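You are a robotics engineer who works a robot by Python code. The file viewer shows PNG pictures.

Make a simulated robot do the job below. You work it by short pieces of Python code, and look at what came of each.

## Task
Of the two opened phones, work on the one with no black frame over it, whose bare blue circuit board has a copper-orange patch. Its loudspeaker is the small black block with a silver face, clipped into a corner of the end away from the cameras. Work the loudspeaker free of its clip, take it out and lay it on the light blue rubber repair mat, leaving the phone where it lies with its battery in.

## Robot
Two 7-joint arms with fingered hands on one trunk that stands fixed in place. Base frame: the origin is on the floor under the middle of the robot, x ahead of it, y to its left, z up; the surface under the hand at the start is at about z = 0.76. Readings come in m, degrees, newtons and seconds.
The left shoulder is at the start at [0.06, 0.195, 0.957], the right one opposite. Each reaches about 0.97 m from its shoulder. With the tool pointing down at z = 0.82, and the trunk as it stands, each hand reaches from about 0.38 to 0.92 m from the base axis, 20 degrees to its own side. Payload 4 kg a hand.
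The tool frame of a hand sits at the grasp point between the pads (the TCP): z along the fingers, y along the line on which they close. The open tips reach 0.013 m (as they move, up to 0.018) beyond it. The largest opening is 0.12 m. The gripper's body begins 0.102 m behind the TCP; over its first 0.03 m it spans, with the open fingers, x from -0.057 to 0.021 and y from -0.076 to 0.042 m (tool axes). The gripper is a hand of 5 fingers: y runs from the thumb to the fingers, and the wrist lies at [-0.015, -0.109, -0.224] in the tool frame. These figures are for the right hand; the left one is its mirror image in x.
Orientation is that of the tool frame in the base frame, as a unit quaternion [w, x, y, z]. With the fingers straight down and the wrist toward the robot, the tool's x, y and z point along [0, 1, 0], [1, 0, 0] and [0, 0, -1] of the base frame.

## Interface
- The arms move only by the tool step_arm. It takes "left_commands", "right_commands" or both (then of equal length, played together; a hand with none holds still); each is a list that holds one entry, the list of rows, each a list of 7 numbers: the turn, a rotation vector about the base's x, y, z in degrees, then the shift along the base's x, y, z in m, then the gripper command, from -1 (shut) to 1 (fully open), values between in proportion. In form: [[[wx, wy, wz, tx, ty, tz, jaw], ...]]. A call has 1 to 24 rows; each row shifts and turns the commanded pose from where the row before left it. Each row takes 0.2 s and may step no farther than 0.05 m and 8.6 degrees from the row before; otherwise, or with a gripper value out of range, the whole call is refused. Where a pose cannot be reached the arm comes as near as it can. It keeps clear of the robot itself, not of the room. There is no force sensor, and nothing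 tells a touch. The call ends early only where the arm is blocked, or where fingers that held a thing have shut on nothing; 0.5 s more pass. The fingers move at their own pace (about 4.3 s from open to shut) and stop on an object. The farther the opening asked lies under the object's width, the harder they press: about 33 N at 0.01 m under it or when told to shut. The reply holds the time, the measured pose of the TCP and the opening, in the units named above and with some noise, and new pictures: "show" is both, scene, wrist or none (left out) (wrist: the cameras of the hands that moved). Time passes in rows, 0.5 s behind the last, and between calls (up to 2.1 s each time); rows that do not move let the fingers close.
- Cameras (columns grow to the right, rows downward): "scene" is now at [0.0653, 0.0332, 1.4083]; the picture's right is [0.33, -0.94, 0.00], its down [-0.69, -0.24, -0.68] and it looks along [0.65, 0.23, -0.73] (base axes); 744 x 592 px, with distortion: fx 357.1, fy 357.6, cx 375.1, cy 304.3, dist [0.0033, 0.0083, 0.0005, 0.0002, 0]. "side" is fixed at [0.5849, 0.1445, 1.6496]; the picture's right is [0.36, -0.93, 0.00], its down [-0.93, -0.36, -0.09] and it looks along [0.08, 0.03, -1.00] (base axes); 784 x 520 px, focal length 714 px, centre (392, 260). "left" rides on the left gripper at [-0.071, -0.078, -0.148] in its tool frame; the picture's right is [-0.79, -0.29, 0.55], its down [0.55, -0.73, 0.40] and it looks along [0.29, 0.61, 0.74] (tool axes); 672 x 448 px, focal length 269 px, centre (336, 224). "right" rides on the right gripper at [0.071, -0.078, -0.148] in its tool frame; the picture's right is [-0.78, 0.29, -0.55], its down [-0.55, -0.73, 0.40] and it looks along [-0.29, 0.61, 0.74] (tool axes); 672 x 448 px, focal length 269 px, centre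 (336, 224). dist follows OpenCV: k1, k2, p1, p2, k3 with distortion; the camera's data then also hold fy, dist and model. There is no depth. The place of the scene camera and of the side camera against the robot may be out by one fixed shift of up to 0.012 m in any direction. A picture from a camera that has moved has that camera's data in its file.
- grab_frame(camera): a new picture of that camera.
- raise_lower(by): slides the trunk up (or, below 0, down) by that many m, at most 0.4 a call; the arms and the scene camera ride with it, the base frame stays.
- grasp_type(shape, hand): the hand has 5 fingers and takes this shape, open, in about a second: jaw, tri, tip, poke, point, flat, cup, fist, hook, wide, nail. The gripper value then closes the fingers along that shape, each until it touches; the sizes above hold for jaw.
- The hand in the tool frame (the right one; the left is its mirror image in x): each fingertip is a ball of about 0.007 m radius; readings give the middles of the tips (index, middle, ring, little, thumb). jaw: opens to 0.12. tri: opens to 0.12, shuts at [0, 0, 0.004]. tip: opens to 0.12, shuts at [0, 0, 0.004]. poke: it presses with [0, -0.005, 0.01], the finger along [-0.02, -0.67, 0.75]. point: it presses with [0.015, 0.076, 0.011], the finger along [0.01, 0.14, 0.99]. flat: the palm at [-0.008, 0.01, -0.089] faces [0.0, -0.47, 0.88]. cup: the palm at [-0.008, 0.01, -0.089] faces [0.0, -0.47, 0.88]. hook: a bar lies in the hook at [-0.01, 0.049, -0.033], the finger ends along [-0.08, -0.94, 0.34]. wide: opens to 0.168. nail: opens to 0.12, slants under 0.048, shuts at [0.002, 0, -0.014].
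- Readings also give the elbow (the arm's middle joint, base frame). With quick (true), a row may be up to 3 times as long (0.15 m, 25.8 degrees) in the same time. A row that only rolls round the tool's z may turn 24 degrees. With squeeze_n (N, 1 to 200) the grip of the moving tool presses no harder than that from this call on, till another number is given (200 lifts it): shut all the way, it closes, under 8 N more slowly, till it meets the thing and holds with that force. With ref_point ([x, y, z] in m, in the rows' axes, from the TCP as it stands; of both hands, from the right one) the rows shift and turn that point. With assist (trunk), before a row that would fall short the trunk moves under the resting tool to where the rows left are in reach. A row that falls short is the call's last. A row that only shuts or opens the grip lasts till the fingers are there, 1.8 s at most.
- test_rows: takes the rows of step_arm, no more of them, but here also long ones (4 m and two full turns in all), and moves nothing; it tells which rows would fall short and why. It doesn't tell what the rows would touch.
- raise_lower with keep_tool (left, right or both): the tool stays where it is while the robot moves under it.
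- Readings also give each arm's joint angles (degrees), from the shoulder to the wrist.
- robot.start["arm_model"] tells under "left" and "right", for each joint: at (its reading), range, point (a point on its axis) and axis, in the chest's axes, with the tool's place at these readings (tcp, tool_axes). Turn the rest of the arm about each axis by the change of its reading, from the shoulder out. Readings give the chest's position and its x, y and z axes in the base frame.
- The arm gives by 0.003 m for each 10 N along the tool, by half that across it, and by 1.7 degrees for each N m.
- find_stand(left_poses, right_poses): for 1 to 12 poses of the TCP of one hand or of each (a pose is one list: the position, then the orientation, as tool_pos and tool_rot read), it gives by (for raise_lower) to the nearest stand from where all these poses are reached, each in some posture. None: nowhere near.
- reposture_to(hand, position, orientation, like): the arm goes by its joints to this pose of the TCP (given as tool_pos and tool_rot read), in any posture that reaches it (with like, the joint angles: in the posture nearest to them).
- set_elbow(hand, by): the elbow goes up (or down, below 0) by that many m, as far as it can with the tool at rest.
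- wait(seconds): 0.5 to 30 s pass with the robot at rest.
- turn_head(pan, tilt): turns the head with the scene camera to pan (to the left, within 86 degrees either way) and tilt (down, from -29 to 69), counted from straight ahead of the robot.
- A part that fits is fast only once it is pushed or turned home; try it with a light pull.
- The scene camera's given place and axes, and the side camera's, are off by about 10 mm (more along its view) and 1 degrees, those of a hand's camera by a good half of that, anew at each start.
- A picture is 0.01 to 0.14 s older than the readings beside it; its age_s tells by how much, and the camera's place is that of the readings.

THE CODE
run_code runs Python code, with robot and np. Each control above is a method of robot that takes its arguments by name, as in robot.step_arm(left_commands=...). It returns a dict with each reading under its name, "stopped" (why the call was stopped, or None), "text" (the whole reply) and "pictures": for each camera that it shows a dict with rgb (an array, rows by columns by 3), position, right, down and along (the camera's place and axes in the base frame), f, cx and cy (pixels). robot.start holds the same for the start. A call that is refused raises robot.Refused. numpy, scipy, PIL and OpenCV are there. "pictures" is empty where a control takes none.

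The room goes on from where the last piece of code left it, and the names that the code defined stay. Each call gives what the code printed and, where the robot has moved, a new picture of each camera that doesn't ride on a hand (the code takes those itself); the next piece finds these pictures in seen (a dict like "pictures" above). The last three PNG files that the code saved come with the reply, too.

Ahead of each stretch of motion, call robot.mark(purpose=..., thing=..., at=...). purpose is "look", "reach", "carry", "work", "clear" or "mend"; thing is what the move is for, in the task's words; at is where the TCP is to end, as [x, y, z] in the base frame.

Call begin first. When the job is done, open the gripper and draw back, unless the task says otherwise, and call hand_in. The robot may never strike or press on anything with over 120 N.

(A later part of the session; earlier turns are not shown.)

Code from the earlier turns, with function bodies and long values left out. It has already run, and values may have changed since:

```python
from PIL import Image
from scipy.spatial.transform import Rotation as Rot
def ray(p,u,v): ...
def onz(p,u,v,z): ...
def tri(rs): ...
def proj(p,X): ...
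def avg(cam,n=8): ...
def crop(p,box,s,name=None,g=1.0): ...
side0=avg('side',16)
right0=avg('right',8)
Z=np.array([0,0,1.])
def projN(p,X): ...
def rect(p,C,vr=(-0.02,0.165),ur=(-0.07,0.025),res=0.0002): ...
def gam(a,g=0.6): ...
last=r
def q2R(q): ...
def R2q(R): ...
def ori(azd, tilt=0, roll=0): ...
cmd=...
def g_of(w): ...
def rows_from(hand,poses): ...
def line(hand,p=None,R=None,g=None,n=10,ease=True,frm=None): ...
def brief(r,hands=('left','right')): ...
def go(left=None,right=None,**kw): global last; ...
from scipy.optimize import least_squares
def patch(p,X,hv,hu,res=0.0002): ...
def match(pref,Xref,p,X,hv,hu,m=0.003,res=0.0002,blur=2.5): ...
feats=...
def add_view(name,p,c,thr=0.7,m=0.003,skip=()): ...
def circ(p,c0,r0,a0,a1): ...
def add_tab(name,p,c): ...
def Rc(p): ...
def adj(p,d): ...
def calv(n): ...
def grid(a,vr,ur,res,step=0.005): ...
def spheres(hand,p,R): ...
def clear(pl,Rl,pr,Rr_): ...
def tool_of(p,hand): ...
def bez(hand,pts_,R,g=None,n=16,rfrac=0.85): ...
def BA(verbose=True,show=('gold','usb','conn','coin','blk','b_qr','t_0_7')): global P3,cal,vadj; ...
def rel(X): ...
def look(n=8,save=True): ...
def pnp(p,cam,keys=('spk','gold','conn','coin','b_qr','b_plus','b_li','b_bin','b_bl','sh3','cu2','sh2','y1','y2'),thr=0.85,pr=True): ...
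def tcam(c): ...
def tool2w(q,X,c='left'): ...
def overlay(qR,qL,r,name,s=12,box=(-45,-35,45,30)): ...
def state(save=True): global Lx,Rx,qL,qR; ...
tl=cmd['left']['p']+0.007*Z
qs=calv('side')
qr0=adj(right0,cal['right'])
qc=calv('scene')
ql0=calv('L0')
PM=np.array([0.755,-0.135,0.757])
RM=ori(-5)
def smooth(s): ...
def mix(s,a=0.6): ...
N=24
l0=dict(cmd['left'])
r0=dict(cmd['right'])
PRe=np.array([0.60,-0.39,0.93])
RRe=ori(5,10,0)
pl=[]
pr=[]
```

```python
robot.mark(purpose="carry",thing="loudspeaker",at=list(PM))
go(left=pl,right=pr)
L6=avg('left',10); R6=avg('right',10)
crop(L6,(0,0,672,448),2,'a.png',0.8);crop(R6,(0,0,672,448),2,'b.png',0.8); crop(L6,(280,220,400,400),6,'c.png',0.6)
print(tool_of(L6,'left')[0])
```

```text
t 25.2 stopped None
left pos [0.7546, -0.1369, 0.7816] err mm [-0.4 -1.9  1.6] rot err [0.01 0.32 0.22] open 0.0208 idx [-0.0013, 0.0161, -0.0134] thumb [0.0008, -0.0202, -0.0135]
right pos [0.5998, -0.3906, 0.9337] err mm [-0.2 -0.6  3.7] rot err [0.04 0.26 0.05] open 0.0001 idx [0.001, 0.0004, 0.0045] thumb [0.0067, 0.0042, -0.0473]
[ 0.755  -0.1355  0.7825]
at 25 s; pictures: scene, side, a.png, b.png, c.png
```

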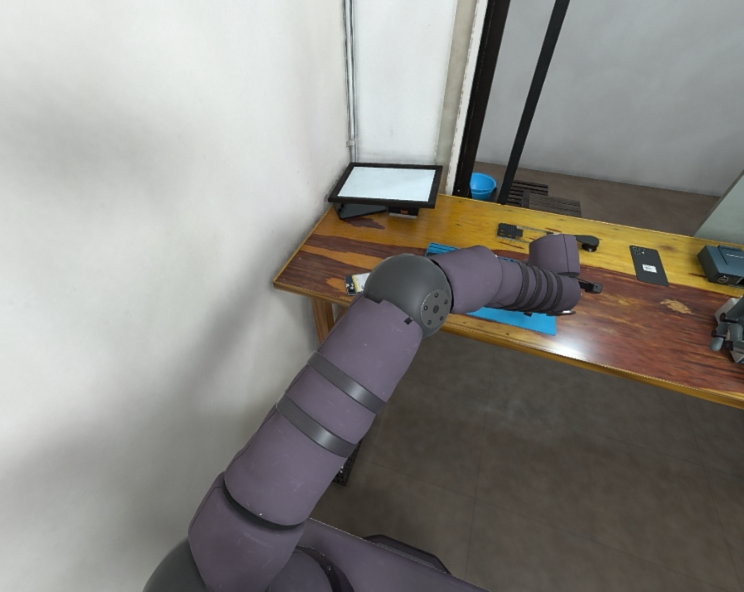

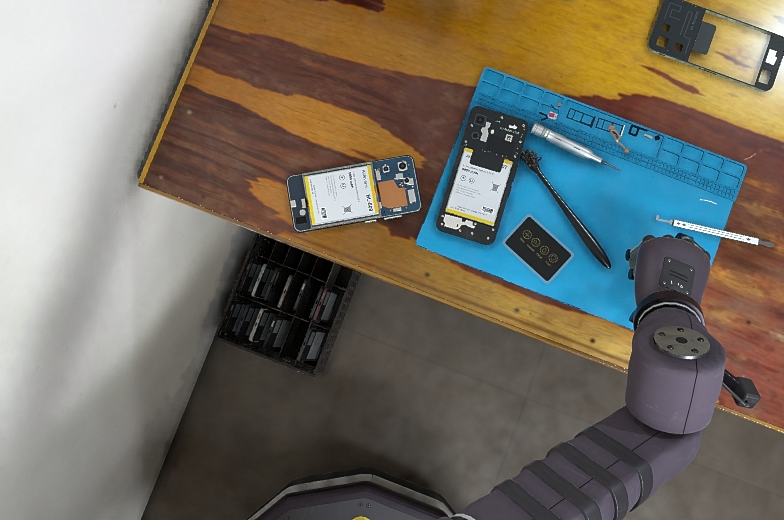

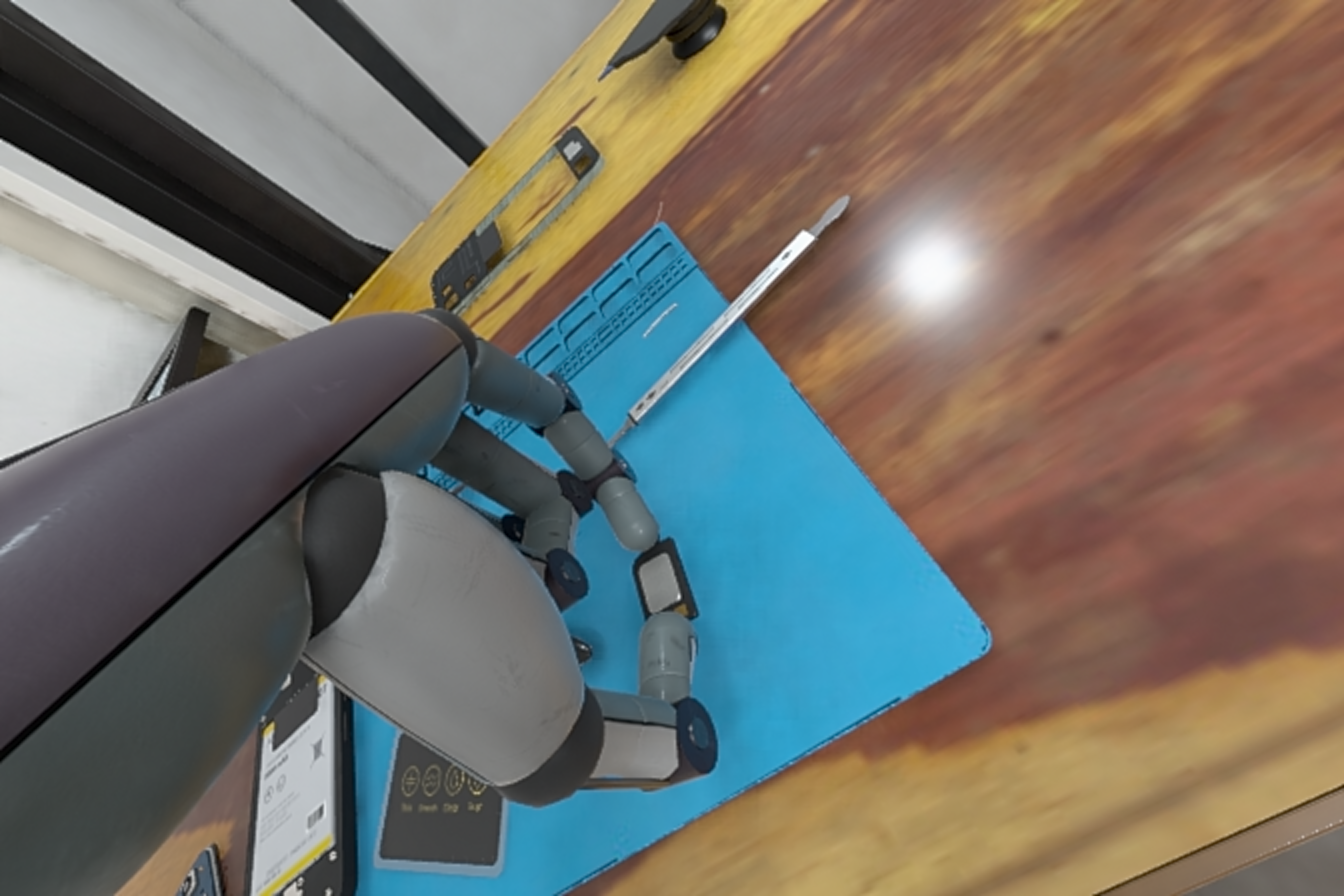

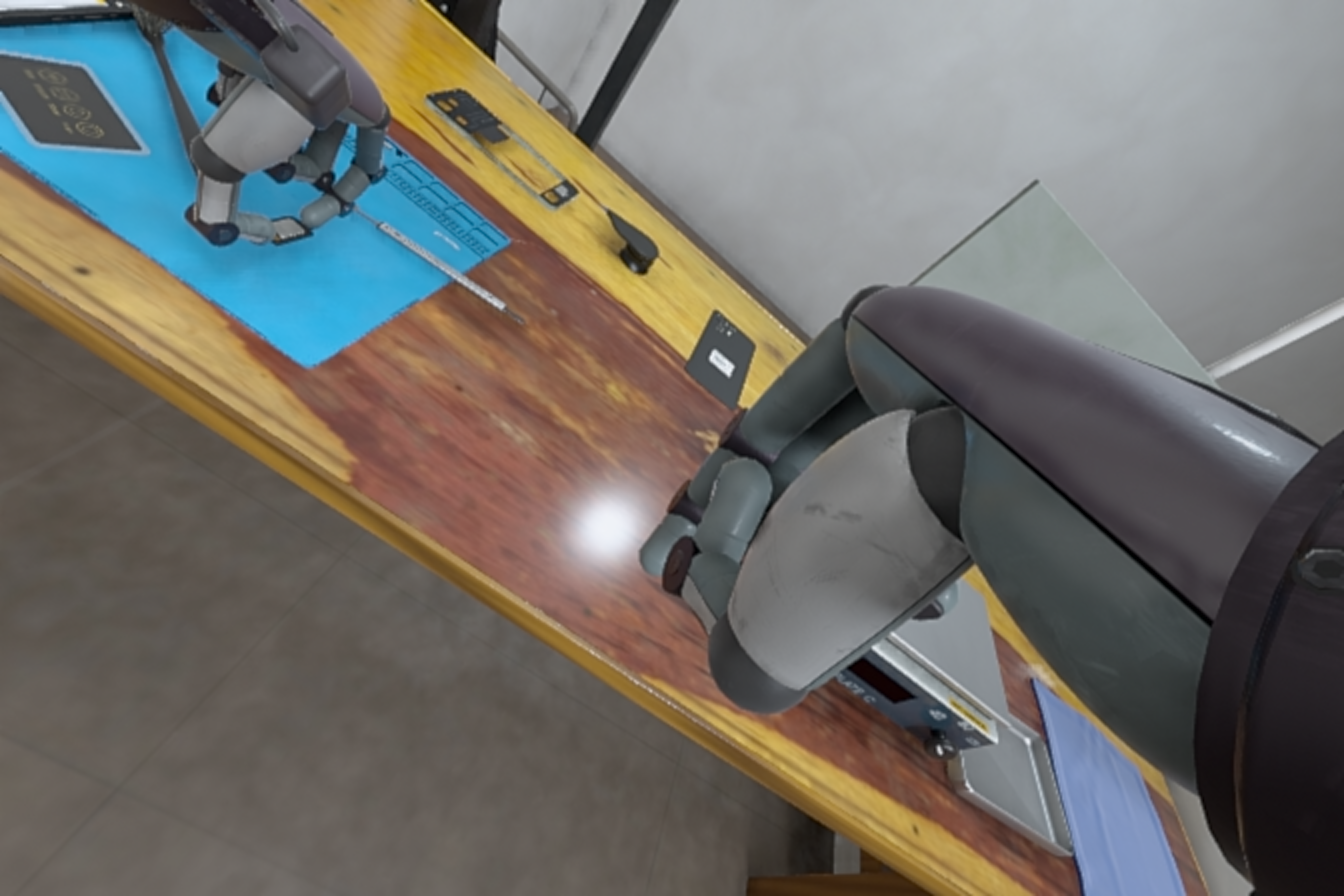

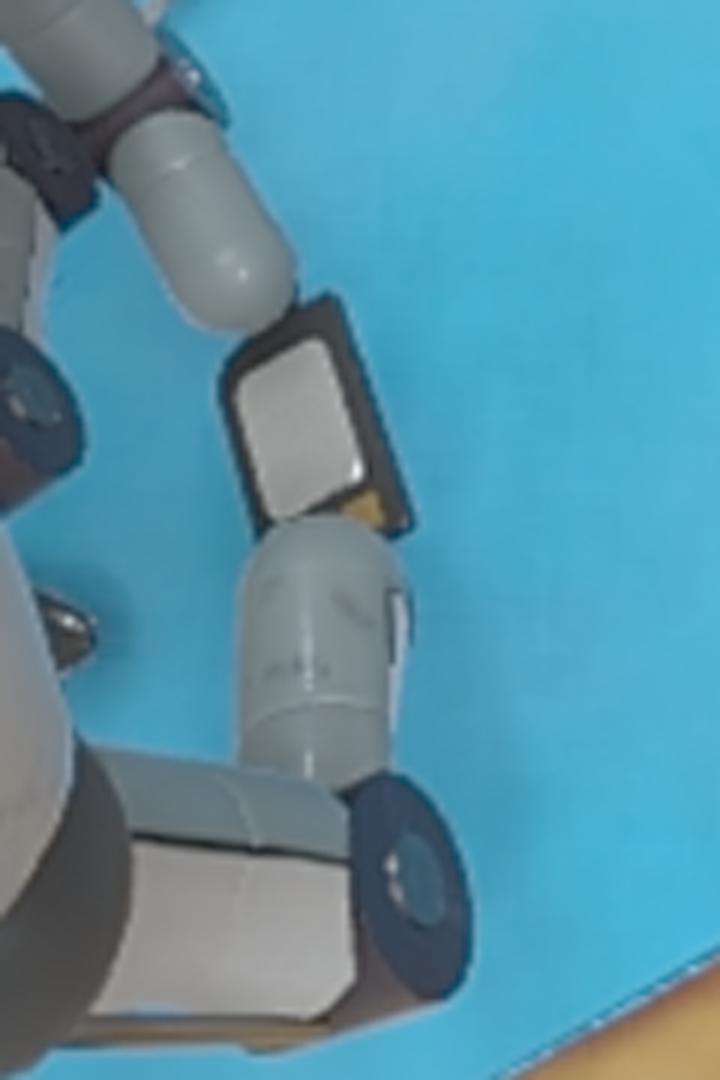

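```python
q6=adj(L6,cal['left']); qr6=adj(R6,cal['right'])
for nm,X,h in (('mat corner',np.array([0.706,-0.200,0.7615]),0.008),('wood',onz(qs,690,366,0.7598),0.012),('wood2',onz(qs,640,338,0.7598)-[0.008,0,0],0.008),('white',onz(qs,709,202,0.762),0.014),('card',onz(qs,548,279,0.762),0.007)):
    rs=[]
    for q in (q6,qs,qr6,qr0):
        mm=match(q6,X,q,X,h,h,0.006,0.0003,2.0)
        if mm and mm[1]>0.75: rs.append(ray(q,*mm[0]))
    if len(rs)>1: P,e=tri(rs); print(nm,len(rs),P,np.round(np.array(e)*1000,1))
crop(R6,(85,80,185,140),10,'a.png',0.7)
```

```text
mat corner 4 [ 0.7052 -0.1997  0.7599] [1.1 1.2 2.  0.5]
wood 3 [ 0.6843 -0.219   0.7564] [1.4 0.8 1.4]
wood2 4 [ 0.6857 -0.1512  0.7585] [0.8 1.3 1.7 0.4]
white 4 [ 0.8826 -0.1758  0.762 ] [1.5 1.3 2.1 0.8]
card 3 [ 0.7208 -0.0211  0.7616] [1.5 1.4 0.1]
at 25 s; pictures: a.png
```

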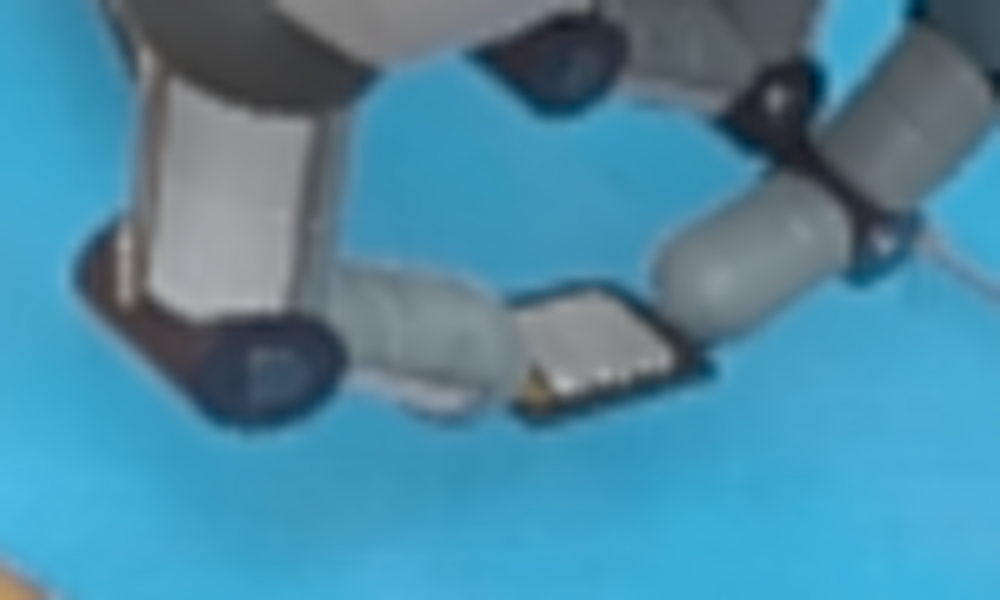

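```python
p0=cmd['left']['p'].copy()
ps=[(np.array([p0[0],p0[1],z]),RM,-1.0) for z in (0.776,0.770,0.764,0.7595,0.7565,0.7545,0.7528)]
robot.mark(purpose="carry",thing="loudspeaker",at=[0.755,-0.135,0.7555])
go(left=ps)
L7=avg('left',10); R7=avg('right',10)
print(tool_of(L7,'left')[0])
crop(R7,(85,95,185,155),10,'a.png',0.7); crop(L7,(280,220,400,400),6,'b.png',0.6)
```

```text
t 26.9 stopped None
left pos [0.7539, -0.1357, 0.757] err mm [-1.1 -0.7  4.2] rot err [0.01 0.16 0.22] open 0.02 idx [-0.0012, 0.0165, -0.0119] thumb [-0.0016, -0.0195, -0.0145]
right pos [0.5994, -0.3891, 0.933] err mm [-0.6  0.9  3. ] rot err [0.04 0.26 0.05] open 0.0001 idx [0.001, 0.0004, 0.0045] thumb [0.0067, 0.0042, -0.0473]
[ 0.7532 -0.136   0.7554]
at 27 s; pictures: scene, side, a.png, b.png
```

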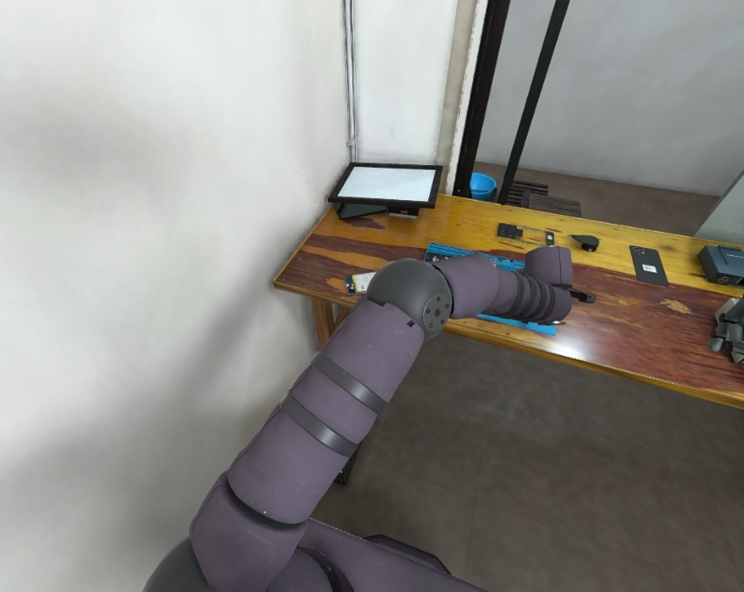

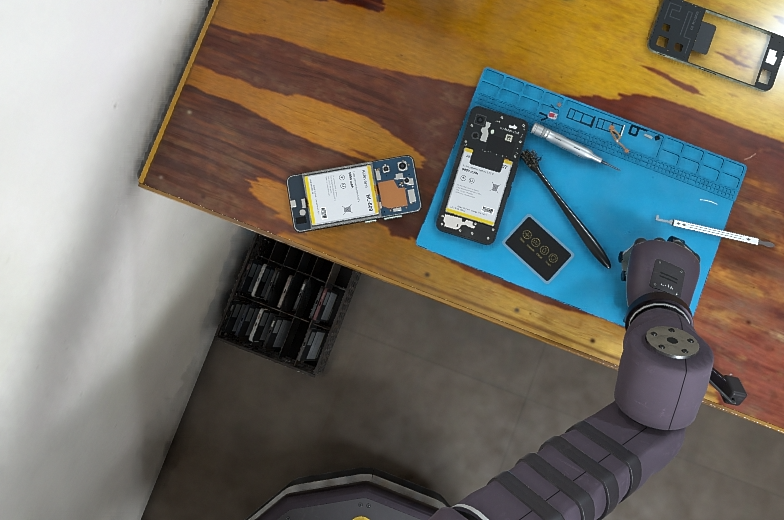

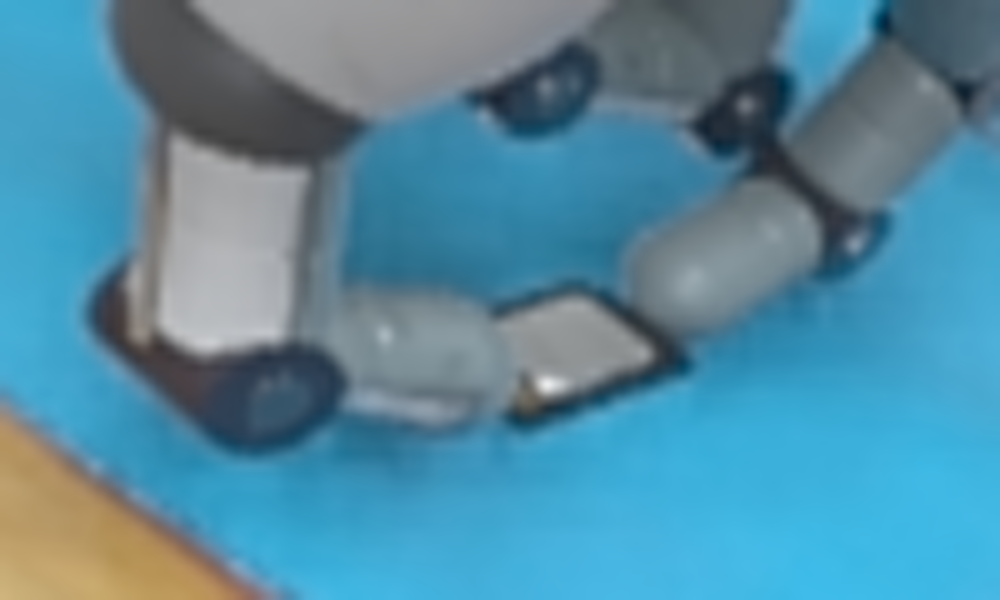

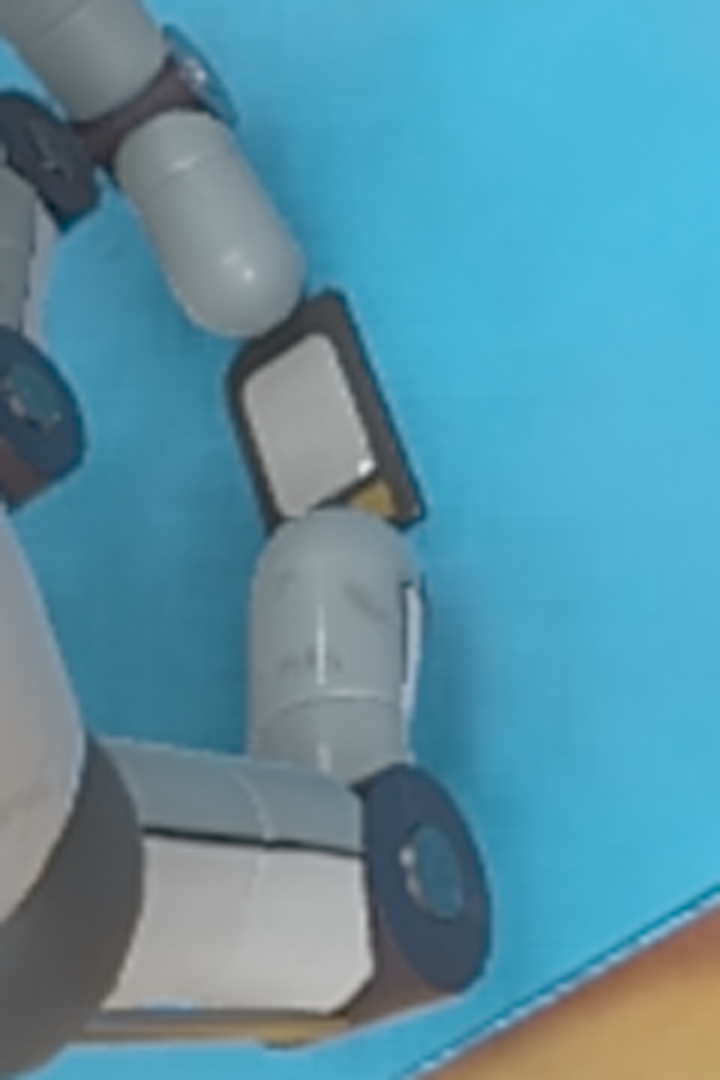

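```python
q7=adj(L7,cal['left']); qr7=adj(R7,cal['right'])
Xs=tri([ray(q7,280+307/6,220+424/6),ray(qr7,85+573/10,95+343/10)]); print('silver',Xs)
for nm,X,h in (('silver',Xs[0],0.008),('mat corner',np.array([0.706,-0.200,0.7615]),0.008),('wood',np.array([0.6843,-0.219,0.759]),0.012),('wood2',np.array([0.6857,-0.1512,0.759]),0.008),('white',np.array([0.8826,-0.1758,0.762]),0.014),('card',np.array([0.7208,-0.0211,0.7616]),0.007)):
    rs=[]
    for q in (q7,qr7):
        mm=match(q7,X,q,X,h,h,0.006,0.0003,2.0)
        if mm and mm[1]>0.7: rs.append(ray(q,*mm[0]))
    if len(rs)>1: P,e=tri(rs); print(nm,len(rs),P,np.round(np.array(e)*1000,1))
# scale-based: pose of the left camera over the table from wood and mat marks seen by the right camera at the start
O=[]
for x in np.arange(0.67,0.95,0.02):
    for y in np.arange(-0.36,0.06,0.02):
        if x>0.69 and y>-0.22: continue
        X=np.array([x,y,0.7598])
        for ref in (qs,):
            mm=match(ref,X,q7,X,0.01,0.01,0.006,0.0004,1.5)
            if mm and mm[1]>0.95: O.append((X,mm[0]))
print(len(O))
for X,h in ((np.array([0.706,-0.200,0.7615]),0.008),(np.array([0.8826,-0.1758,0.762]),0.014),(np.array([0.7208,-0.0211,0.762]),0.007)):
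    mm=match(qs,X,q7,X,h,h,0.007,0.0003,2.0)
    if mm and mm[1]>0.75: O+= [(X,mm[0])]*3
Xw=np.array([o[0] for o in O]); uv=np.array([o[1] for o in O])
f=lambda d: np.r_[(np.c_[projN(adj(q7,d),Xw)]-uv).ravel()/0.5,d[:3]/0.004,d[3:]/0.003]
s=least_squares(f,np.zeros(6),loss='cauchy',x_scale=0.001); print(len(O),np.median(np.abs(f(s.x)))*0.5,'TCP',tool2w(adj(q7,s.x),[0,0,0]))
```

```text
silver (array([ 0.7514, -0.1381,  0.7661]), [np.float64(0.0005121209140755915), np.float64(0.0005121209140757202)])
silver 2 [ 0.7516 -0.1373  0.7655] [0.6 0.6]
mat corner 2 [ 0.7058 -0.1995  0.7608] [0.6 0.6]
wood 2 [ 0.6839 -0.2184  0.7602] [0.6 0.6]
white 2 [ 0.8757 -0.1767  0.7669] [0.2 0.2]
5
11 0.0931626006810123 TCP [ 0.755  -0.1355  0.7563]
at 27 s; pictures: none, as the robot has not moved
```

```python
PE=np.array([0.60,-0.02,0.93])
robot.mark(purpose="clear",thing="loudspeaker",at=list(PE))
p0=cmd['left']['p'].copy(); g1=g_of(0.037)
ps=[(p0,RM,g1),(p0,RM,g1)]
b=bez('left',[p0+Z*0.07,p0+np.array([-0.03,0.02,0.14]),PE],RM,g1,n=14)
ps+=[(p,R,g1 if p[2]<0.80 else 1.0) for p,R,g in b]
go(left=ps)
sideE=avg('side',8); LE=avg('left',6); RE=avg('right',6)
crop(sideE,(270,50,784,370),3,'a.png'); crop(LE,(0,0,672,448),2,'b.png'); crop(RE,(85,95,185,155),10,'c.png',0.7)
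```

```text
t 31.3 stopped None
left pos [0.5975, -0.0231, 0.9306] err mm [-2.5 -3.1  0.6] rot err [-0.15  0.17  0.22] open 0.1142 idx [0.0007, 0.0669, 0.0043] thumb [-0.0002, -0.0672, 0.0002]
right pos [0.5996, -0.3891, 0.9329] err mm [-0.4  0.9  2.9] rot err [0.04 0.26 0.05] open 0.0001 idx [0.001, 0.0004, 0.0045] thumb [0.0067, 0.0042, -0.0473]
at 42 s; pictures: scene, side, a.png, b.png, c.png
```

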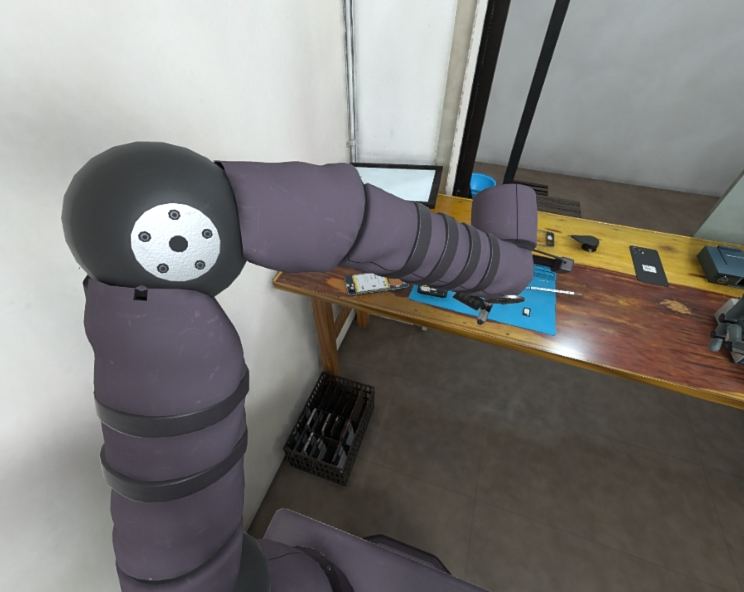

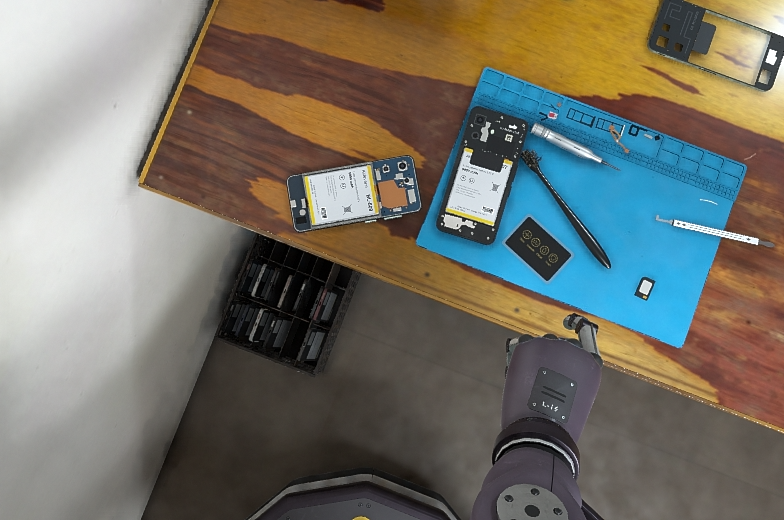

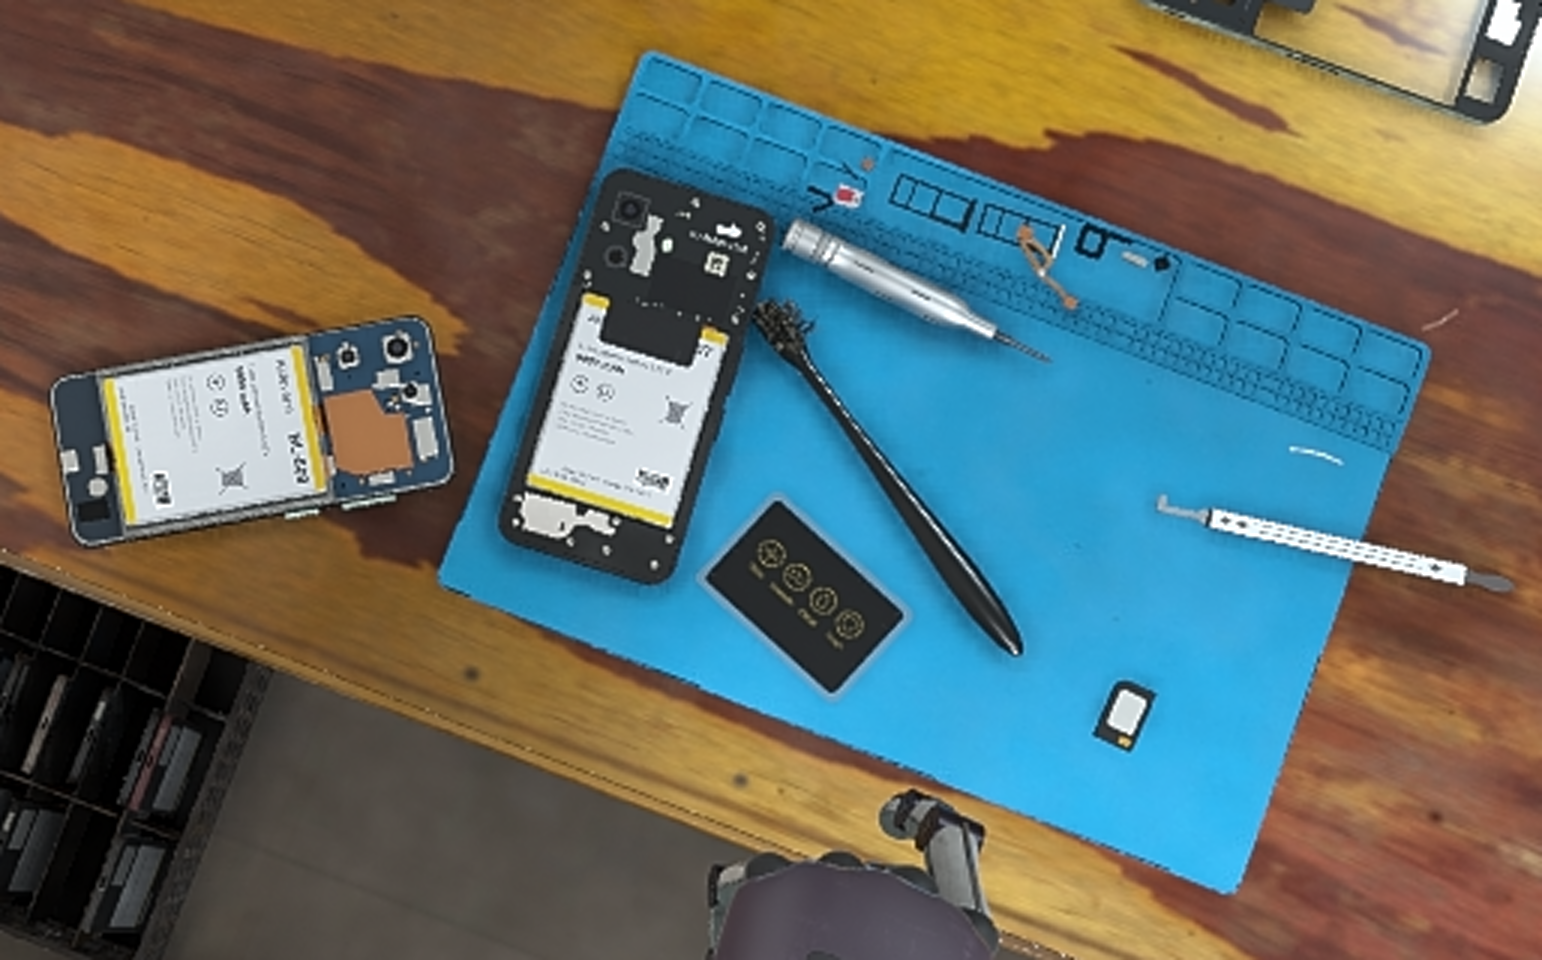

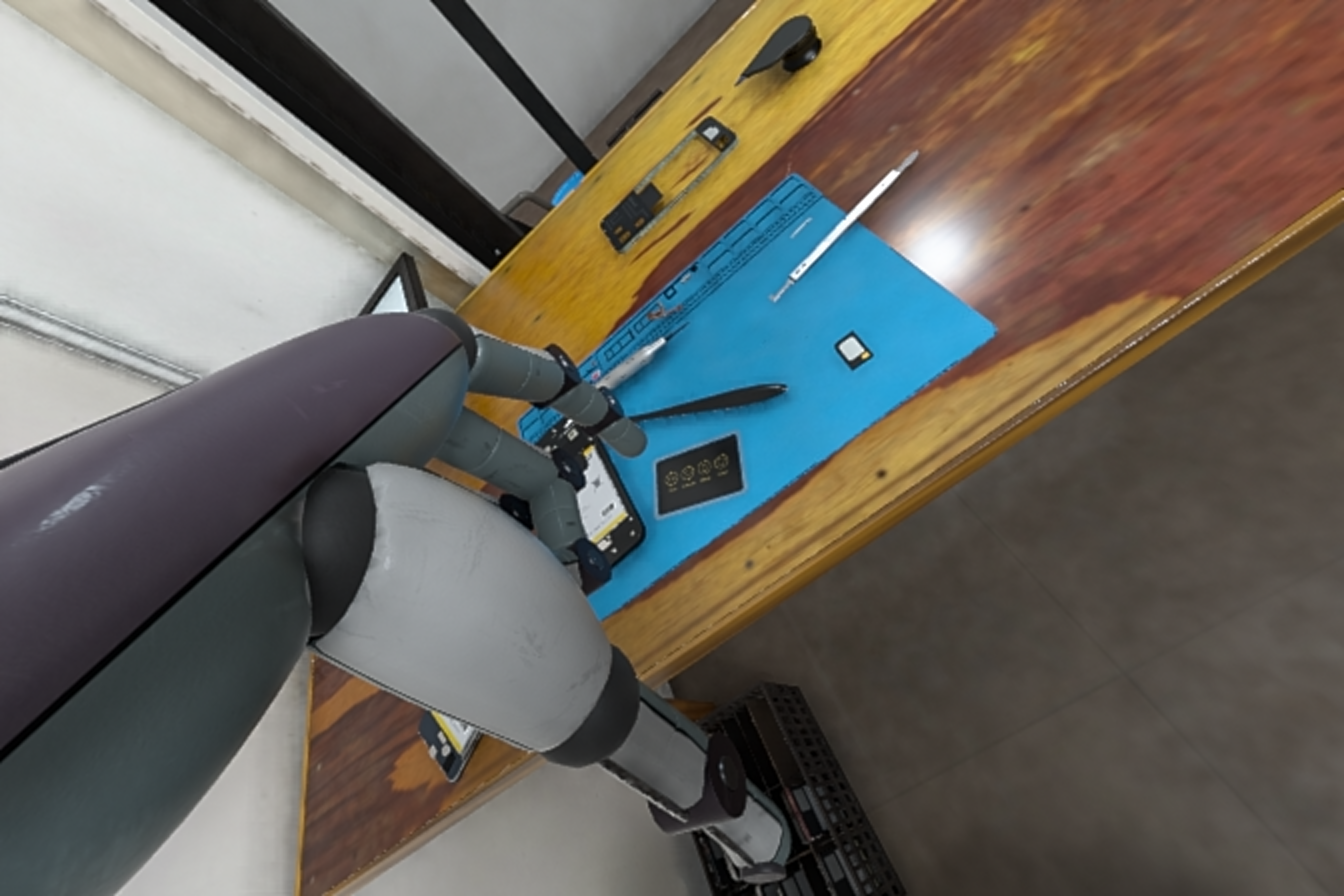

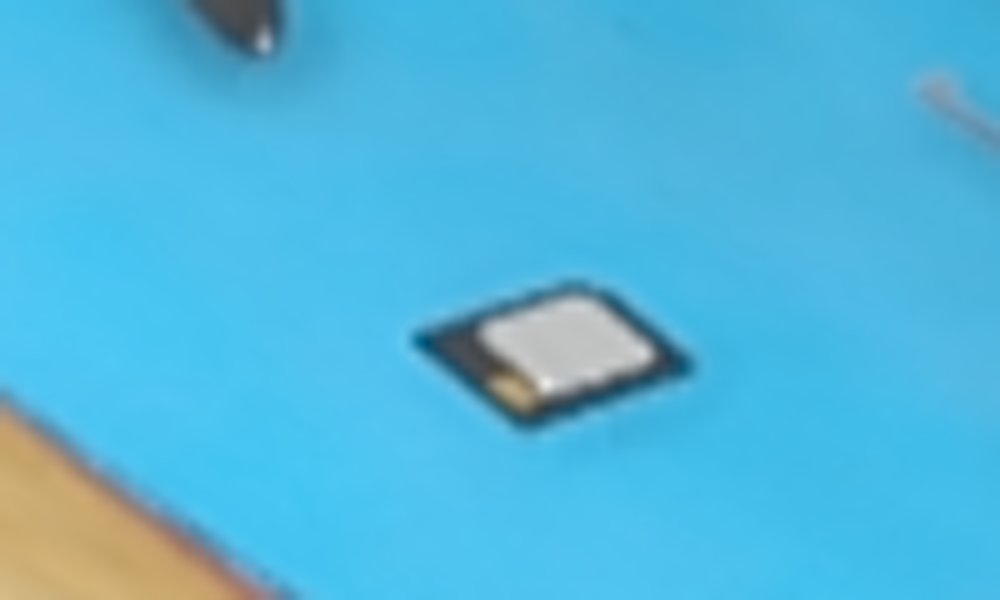

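```python
qe=adj(sideE,cal['side'])
D={}
for k in ('coin','b_qr','b_bl','cam2','sh2'):
    mm=match(qs,P3[k],qe,P3[k],*feats[k][2:],0.005); D[k]=onz(qe,*mm[0],P3[k][2]); print(k,np.round((D[k]-P3[k])*1000,1))
a=P3['sh2']-P3['coin'];b=D['sh2']-D['coin']; print('turn',np.degrees(np.arctan2(b[1],b[0])-np.arctan2(a[1],a[0])))
Image.fromarray(np.vstack([crop(side0,(270,0,784,360),2),crop(sideE,(270,0,784,360),2)])).save('a.png')
```

```text
coin [-0.6 -2.   0. ]
b_qr [-0.7 -2.   0. ]
b_bl [ 0.5 -1.3  0. ]
cam2 [ 0.9 -0.6  0. ]
sh2 [ 1.5 -0.9  0. ]
turn 0.9980433271416499
at 42 s; pictures: a.png
```

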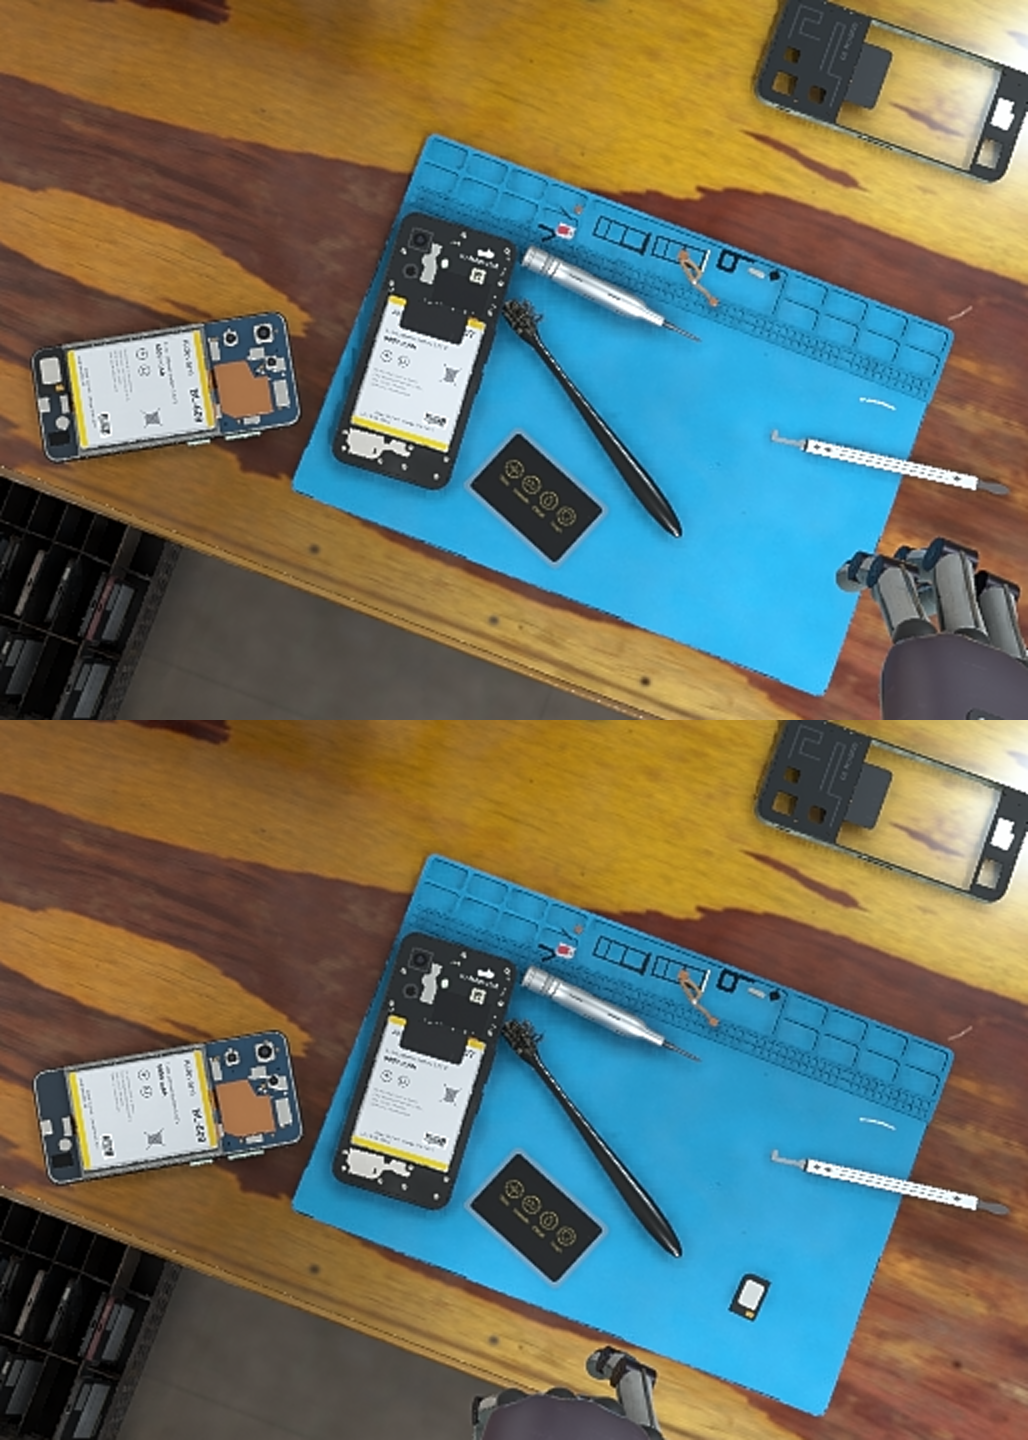

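Request:
hand_in()

```text
Handed in.
```

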